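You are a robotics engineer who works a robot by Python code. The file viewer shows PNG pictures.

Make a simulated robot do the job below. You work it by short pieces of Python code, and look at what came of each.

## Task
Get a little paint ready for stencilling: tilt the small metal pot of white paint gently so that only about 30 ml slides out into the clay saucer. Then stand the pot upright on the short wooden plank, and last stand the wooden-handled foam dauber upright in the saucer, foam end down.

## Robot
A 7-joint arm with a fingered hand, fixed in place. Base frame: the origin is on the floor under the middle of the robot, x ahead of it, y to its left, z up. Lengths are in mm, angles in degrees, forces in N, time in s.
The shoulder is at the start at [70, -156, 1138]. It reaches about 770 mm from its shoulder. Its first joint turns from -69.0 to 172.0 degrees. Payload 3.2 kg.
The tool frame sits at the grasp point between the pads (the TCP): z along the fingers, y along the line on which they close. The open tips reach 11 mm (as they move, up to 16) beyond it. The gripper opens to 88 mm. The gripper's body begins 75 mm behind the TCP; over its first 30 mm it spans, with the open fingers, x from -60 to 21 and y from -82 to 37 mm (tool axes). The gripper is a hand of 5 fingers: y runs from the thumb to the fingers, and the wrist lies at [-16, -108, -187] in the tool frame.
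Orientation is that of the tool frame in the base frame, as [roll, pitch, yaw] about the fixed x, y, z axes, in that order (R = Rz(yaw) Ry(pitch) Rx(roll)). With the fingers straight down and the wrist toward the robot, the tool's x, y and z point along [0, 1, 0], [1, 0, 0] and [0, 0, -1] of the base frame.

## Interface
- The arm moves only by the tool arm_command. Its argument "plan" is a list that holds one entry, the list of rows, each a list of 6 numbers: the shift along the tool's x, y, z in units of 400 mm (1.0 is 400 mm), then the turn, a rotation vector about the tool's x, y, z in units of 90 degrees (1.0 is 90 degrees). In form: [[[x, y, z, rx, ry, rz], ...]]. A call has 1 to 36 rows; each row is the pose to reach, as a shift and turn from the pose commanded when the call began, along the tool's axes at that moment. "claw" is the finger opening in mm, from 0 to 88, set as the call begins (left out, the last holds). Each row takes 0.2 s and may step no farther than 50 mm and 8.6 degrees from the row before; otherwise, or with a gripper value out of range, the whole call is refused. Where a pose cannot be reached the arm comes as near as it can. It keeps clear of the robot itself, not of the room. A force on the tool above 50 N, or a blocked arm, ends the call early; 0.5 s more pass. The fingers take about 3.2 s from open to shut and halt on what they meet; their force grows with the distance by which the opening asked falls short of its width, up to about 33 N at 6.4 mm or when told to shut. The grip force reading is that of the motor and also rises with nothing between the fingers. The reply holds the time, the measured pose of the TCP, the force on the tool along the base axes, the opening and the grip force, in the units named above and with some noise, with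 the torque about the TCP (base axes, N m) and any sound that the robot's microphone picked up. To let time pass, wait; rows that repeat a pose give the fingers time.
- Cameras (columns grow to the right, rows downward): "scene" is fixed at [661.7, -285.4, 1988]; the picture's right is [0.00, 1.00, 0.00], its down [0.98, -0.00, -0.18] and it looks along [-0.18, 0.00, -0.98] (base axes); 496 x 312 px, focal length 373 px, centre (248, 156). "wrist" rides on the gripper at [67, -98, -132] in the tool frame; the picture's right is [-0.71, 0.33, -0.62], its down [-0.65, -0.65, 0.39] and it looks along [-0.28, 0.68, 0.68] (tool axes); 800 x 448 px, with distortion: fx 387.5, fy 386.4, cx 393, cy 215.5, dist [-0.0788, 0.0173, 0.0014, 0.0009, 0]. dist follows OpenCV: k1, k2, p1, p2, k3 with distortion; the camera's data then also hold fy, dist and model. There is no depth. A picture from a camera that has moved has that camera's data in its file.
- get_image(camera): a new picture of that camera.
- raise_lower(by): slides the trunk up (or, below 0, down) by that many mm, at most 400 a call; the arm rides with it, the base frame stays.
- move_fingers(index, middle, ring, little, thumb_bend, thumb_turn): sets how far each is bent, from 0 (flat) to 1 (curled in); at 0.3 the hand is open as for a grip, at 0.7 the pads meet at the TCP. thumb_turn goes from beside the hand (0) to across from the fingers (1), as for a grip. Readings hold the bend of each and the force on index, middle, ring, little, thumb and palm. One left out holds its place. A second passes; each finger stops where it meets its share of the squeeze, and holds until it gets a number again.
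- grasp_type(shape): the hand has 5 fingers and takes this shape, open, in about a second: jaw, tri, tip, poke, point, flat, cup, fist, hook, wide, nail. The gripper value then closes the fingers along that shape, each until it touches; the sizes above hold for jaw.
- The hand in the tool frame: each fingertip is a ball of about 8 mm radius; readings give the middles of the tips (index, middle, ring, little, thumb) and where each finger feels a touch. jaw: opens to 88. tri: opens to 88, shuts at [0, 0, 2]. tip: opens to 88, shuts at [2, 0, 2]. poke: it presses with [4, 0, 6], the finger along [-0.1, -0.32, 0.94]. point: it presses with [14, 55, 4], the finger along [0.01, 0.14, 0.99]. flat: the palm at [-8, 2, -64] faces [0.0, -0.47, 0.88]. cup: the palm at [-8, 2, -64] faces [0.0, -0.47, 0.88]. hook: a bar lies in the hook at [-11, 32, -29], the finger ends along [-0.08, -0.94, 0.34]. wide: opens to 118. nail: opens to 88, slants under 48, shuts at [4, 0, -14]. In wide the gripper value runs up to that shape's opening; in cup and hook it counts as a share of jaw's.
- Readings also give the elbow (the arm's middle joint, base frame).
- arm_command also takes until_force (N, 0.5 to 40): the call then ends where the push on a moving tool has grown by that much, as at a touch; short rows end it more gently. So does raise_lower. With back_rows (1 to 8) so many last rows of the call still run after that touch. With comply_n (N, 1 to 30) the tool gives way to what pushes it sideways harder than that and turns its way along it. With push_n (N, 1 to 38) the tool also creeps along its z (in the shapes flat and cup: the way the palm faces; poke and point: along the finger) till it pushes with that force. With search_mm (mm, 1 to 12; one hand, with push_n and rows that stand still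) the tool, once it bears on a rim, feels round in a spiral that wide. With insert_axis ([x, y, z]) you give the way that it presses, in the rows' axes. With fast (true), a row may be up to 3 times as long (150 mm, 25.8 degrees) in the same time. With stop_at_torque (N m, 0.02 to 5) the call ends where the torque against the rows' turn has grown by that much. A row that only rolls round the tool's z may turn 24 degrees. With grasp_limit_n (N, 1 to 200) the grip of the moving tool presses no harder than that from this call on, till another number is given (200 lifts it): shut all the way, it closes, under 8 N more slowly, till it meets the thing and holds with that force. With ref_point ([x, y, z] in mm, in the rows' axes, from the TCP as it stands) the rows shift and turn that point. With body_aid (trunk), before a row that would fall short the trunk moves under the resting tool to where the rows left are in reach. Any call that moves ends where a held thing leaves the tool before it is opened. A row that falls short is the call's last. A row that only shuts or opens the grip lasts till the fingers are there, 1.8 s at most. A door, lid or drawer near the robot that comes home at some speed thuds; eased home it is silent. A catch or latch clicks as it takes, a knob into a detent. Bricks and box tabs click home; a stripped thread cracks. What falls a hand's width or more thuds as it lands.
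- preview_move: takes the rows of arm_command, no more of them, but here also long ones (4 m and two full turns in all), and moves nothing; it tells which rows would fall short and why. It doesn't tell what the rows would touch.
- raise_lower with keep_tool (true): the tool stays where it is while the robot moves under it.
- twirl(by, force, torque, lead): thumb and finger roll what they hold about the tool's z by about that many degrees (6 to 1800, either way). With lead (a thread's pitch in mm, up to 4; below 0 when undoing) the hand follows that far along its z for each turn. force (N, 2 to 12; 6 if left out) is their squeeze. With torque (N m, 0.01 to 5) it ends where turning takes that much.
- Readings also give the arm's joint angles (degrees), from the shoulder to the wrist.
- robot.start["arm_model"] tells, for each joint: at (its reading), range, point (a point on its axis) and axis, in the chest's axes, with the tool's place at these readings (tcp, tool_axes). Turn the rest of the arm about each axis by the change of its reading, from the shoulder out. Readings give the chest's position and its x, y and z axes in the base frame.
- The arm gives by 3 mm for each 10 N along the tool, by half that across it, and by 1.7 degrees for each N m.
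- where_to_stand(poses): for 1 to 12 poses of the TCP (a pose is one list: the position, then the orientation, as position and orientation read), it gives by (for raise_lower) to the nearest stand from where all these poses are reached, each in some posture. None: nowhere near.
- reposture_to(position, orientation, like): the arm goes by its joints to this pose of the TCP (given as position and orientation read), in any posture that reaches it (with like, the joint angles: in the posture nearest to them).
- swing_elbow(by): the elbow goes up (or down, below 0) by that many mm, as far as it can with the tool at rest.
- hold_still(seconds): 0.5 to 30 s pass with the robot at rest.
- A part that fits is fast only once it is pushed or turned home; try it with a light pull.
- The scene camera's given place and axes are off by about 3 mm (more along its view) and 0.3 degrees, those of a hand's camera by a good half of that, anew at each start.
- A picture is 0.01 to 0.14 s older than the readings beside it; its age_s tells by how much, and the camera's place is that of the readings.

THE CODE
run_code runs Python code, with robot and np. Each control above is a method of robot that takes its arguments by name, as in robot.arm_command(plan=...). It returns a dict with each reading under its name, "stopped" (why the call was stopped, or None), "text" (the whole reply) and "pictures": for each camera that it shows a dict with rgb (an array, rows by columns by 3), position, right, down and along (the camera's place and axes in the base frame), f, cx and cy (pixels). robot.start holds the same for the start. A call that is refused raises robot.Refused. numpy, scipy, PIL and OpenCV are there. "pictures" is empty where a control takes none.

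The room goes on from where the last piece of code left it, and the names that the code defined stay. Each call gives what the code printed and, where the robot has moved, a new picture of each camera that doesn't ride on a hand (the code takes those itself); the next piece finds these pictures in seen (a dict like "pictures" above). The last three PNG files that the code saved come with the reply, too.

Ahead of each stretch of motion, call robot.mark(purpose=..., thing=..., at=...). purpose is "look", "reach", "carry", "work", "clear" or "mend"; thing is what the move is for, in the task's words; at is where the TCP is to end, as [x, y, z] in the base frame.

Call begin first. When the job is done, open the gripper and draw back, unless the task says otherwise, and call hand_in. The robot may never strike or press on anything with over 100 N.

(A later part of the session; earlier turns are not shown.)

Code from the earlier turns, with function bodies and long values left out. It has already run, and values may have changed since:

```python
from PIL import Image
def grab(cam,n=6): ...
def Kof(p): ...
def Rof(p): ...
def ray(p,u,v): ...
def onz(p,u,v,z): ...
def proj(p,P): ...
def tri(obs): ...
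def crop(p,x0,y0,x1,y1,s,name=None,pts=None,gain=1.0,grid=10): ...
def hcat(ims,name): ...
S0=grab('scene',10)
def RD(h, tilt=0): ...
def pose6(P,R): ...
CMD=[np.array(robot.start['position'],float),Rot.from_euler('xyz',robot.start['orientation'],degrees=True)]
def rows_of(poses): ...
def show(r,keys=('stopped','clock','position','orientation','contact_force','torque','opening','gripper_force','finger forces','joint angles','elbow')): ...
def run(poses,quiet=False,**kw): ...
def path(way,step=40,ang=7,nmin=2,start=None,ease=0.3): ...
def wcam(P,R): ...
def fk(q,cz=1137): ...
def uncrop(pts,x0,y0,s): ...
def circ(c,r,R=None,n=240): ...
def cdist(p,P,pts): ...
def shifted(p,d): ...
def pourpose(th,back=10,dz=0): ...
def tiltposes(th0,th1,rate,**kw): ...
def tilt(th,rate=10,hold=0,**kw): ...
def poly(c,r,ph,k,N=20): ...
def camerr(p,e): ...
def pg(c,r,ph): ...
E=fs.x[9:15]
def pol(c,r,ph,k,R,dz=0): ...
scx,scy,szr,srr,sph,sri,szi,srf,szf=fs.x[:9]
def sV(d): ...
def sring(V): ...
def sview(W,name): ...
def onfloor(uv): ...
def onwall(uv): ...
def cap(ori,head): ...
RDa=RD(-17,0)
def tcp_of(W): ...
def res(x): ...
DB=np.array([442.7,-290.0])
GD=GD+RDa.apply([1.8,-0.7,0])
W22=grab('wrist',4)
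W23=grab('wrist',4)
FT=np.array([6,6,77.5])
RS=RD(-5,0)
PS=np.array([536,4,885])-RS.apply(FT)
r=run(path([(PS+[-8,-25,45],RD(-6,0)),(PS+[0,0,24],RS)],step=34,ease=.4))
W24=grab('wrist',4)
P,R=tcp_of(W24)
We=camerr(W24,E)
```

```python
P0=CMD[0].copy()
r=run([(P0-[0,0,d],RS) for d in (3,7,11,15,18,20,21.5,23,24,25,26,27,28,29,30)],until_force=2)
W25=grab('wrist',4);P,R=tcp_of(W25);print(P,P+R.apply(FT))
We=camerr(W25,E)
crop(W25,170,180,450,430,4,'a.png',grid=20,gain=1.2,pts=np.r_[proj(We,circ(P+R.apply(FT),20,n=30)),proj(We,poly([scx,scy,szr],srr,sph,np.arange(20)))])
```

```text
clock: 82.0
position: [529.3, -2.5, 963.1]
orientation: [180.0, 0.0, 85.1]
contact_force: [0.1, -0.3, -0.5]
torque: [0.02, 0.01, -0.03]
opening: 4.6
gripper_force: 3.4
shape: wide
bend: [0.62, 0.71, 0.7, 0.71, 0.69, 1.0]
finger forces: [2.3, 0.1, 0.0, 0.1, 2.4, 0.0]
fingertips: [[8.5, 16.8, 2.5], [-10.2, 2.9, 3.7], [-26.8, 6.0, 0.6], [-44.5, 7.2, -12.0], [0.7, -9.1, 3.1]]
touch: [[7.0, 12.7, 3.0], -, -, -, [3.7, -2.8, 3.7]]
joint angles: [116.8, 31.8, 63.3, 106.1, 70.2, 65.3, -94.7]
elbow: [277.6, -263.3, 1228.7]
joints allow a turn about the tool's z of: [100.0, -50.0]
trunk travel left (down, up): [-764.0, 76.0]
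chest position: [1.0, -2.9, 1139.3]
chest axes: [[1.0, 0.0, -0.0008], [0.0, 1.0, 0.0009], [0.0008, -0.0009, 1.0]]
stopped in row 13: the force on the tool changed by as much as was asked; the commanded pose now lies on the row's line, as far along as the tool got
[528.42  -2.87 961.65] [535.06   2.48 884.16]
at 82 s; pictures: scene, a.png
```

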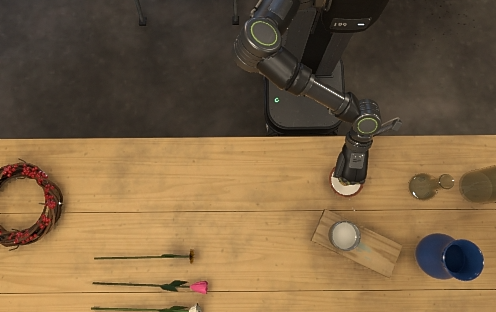

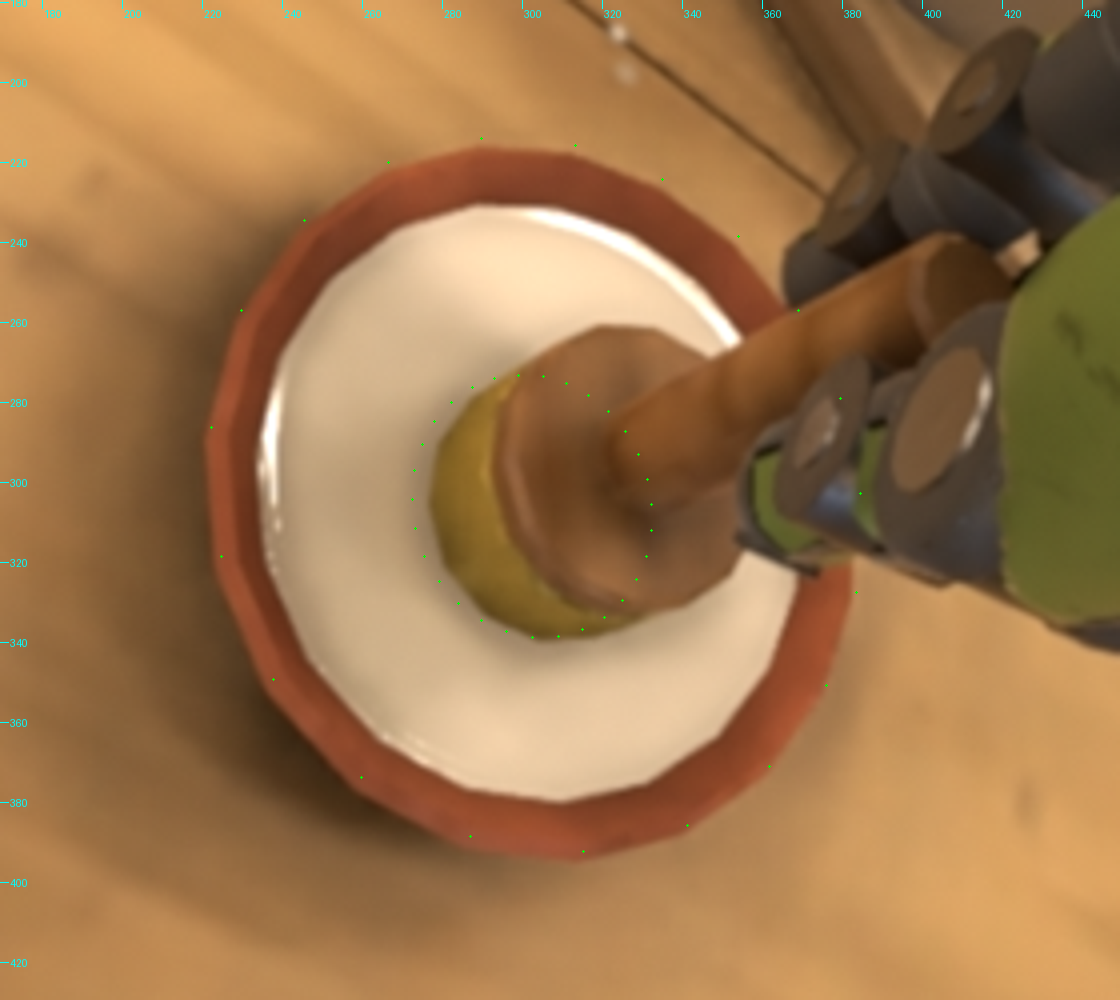

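```python
P0=CMD[0].copy();R0=CMD[1]
robot.mark(purpose='clear',thing='wooden-handled foam dauber in the saucer',at=[420,-70,1090])
r=run([(P0,R0)],claw=50);print(r['fingertips'])
W26=grab('wrist',3)
crop(W26,170,180,450,430,4,'a.png',grid=20,gain=1.2)
```

```text
{'stopped': None, 'clock': 84.0, 'position': [529.5, -2.5, 963.3], 'orientation': [180.0, 0.0, 85.1], 'contact_force': [0.2, 1.0, 0.4], 'torque': [0.02, 0.0, 0.0], 'opening': 52.9, 'gripper_force': 0.0, 'finger forces': [0.0, 0.0, 0.0, 0.0, 0.1, 0.0], 'joint angles': [116.8, 31.8, 63.3, 106.1, 70.2, 65.3, -94.7], 'elbow': [277.6, -263.3, 1228.7]}
[[8.8, 33.2, 2.0], [-9.7, 33.2, 2.5], [-26.9, 33.3, 0.9], [-43.6, 32.1, -13.8], [0.3, -34.3, 1.7]]
at 84 s; pictures: scene, a.png
```

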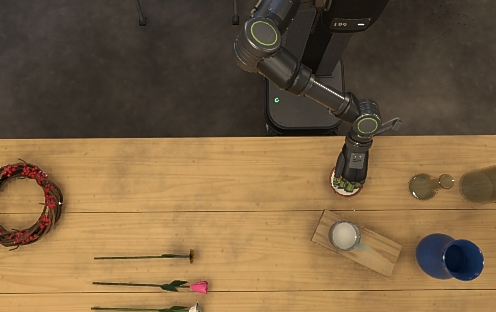

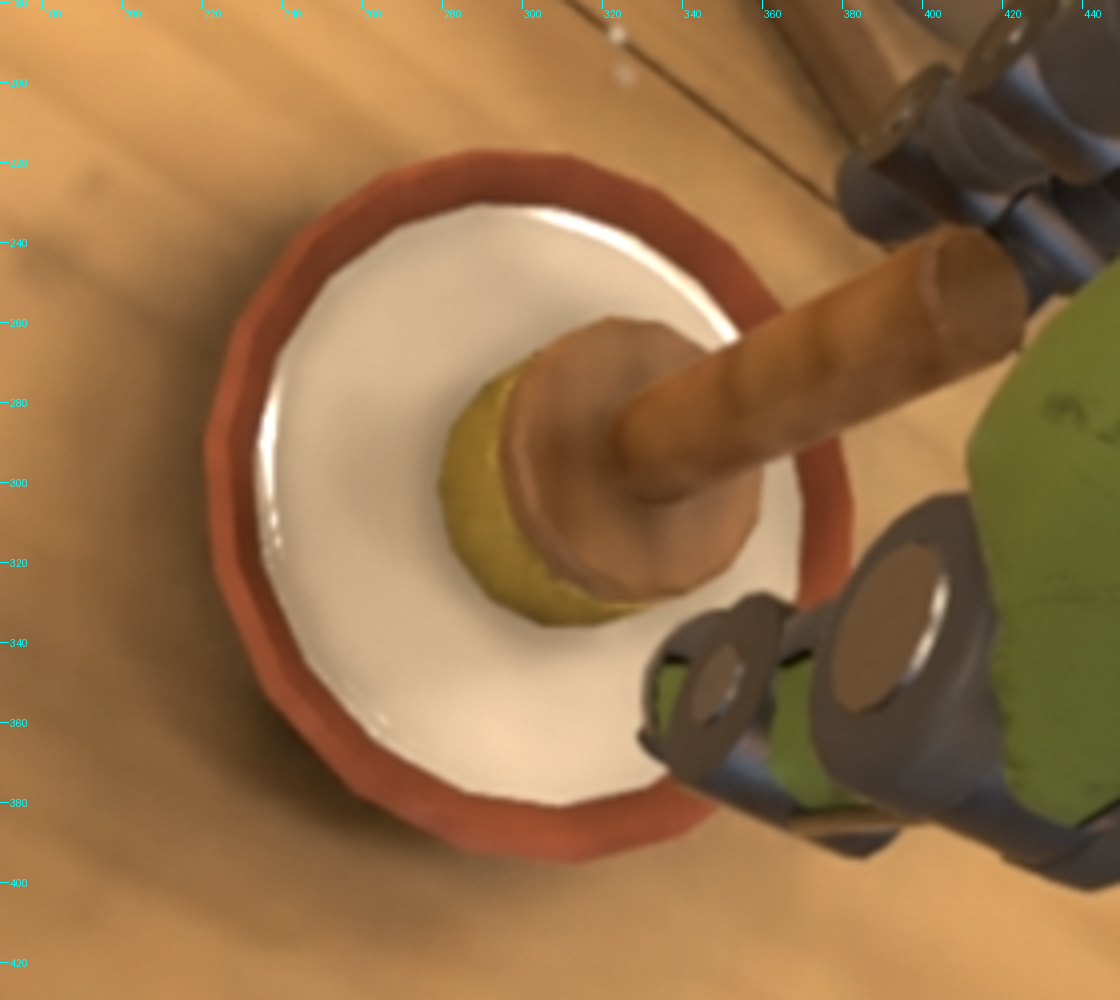

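```python
pp=path([(P0+[0,0,55],R0),([420,-70,1090],R0)],step=32)
t=robot.preview_move(plan=[rows_of(pp)])['text'];print(len(pp),t)
if t.startswith('every'):
    r=run(pp,claw=88)
    W27=grab('wrist',4);S27=grab('scene',8)
    crop(W27,0,0,800,448,2,'a.png',grid=100,gain=1.2)
    crop(S27,290,150,420,290,7,'b.png')
    Image.fromarray(np.clip(np.abs(S27['rgb']-S0['rgb'])*3,0,255).astype(np.uint8)).resize((992,624)).save('c.png')
```

```text
10 every row is in reach
fingertips at the last pose, as now bent (base frame): [[454.0, -63.0, 1088.0], [452.0, -82.0, 1087.0], [451.0, -99.0, 1089.0], [449.0, -116.0, 1104.0], [386.0, -66.0, 1088.0]]
{'stopped': None, 'clock': 86.5, 'position': [419.1, -69.2, 1090.3], 'orientation': [179.9, 0.4, 85.3], 'contact_force': [0.1, 0.4, -0.2], 'torque': [-0.01, 0.03, 0.0], 'opening': 87.6, 'gripper_force': 0.1, 'finger forces': [0.1, 0.0, 0.0, 0.0, 0.0, 0.0], 'joint angles': [138.4, 56.6, 71.9, 129.7, 88.5, 82.5, -104.0], 'elbow': [180.7, -347.0, 1253.8]}
at 87 s; pictures: scene, a.png, b.png, c.png
```

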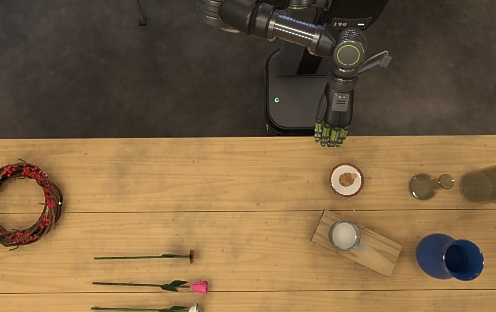

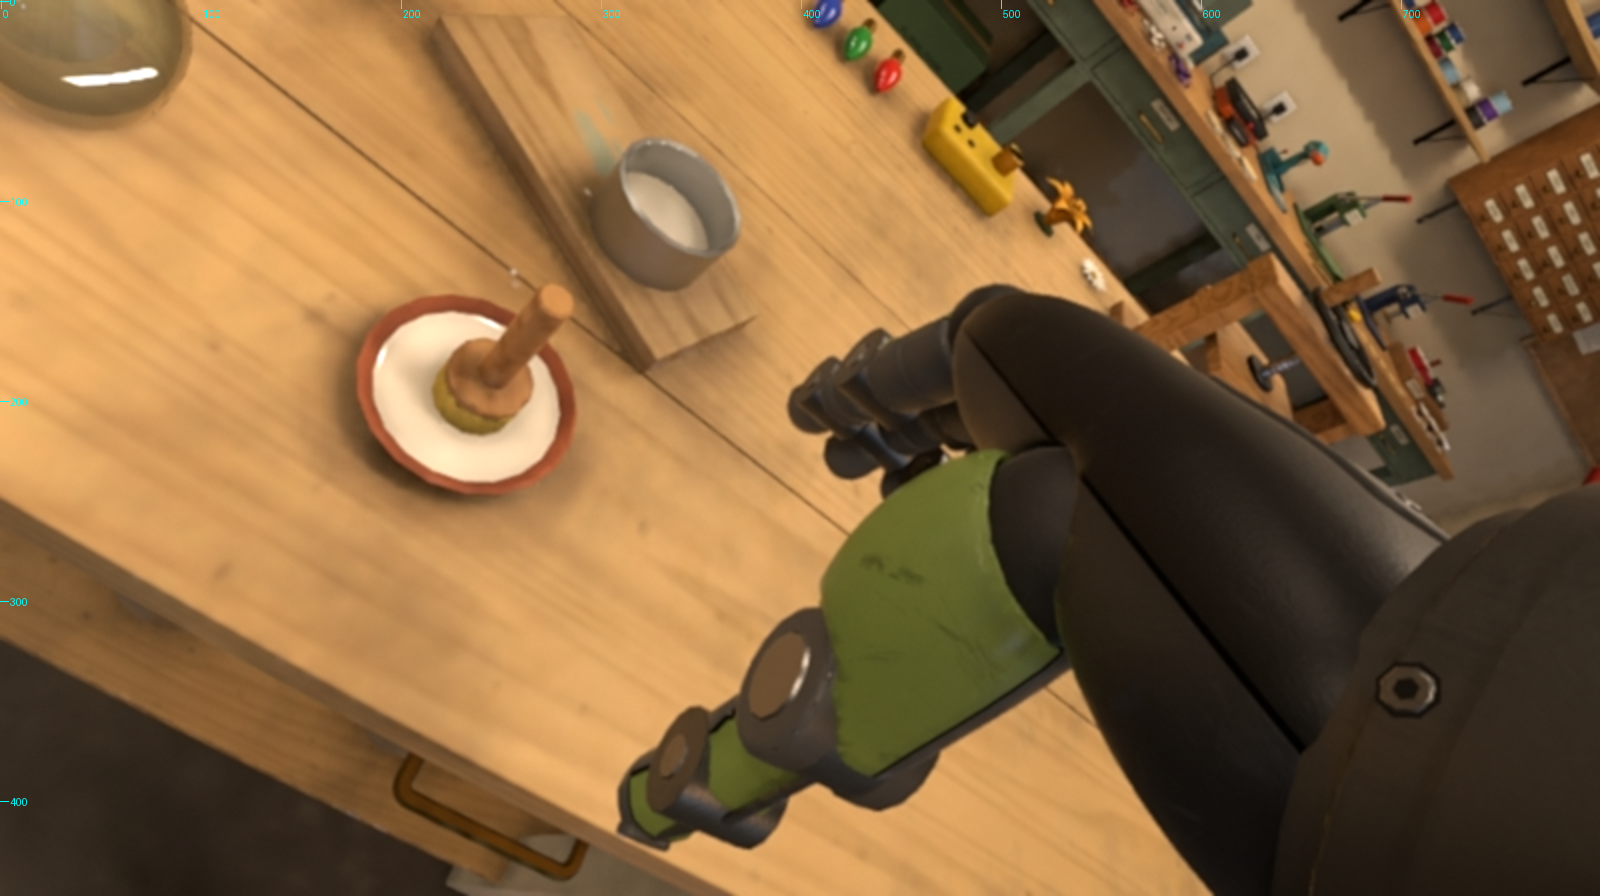

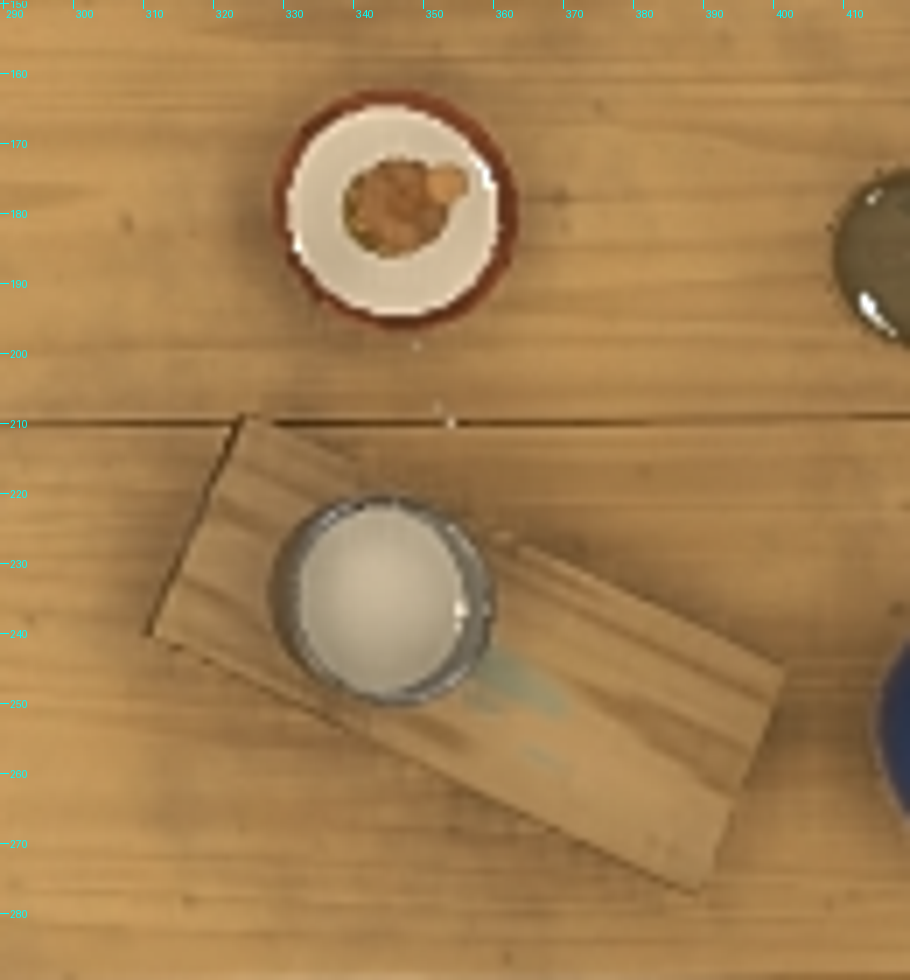

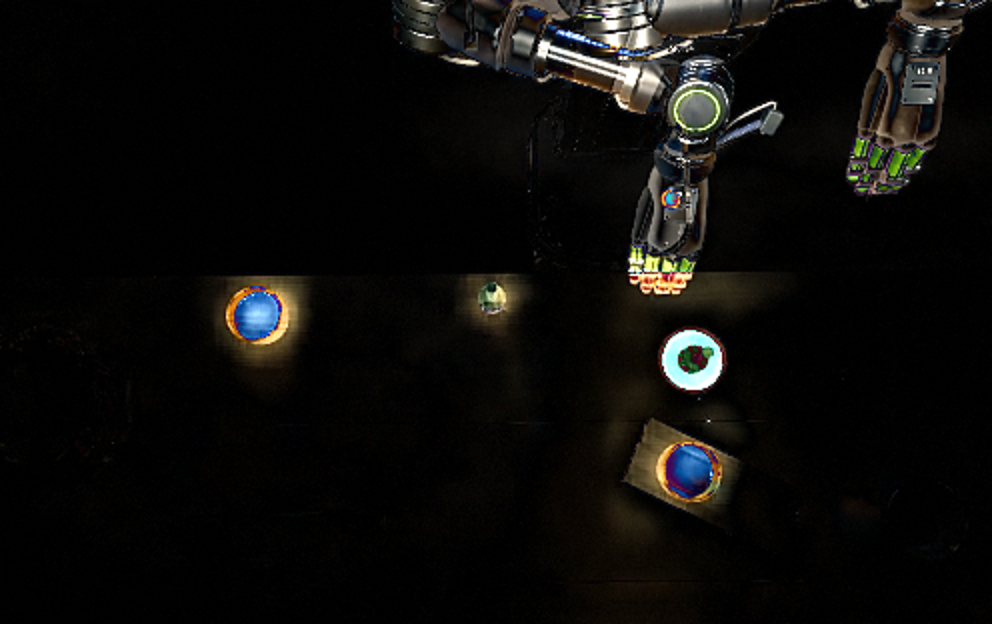

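Request:
hand_in()

```text
Handed in.
```

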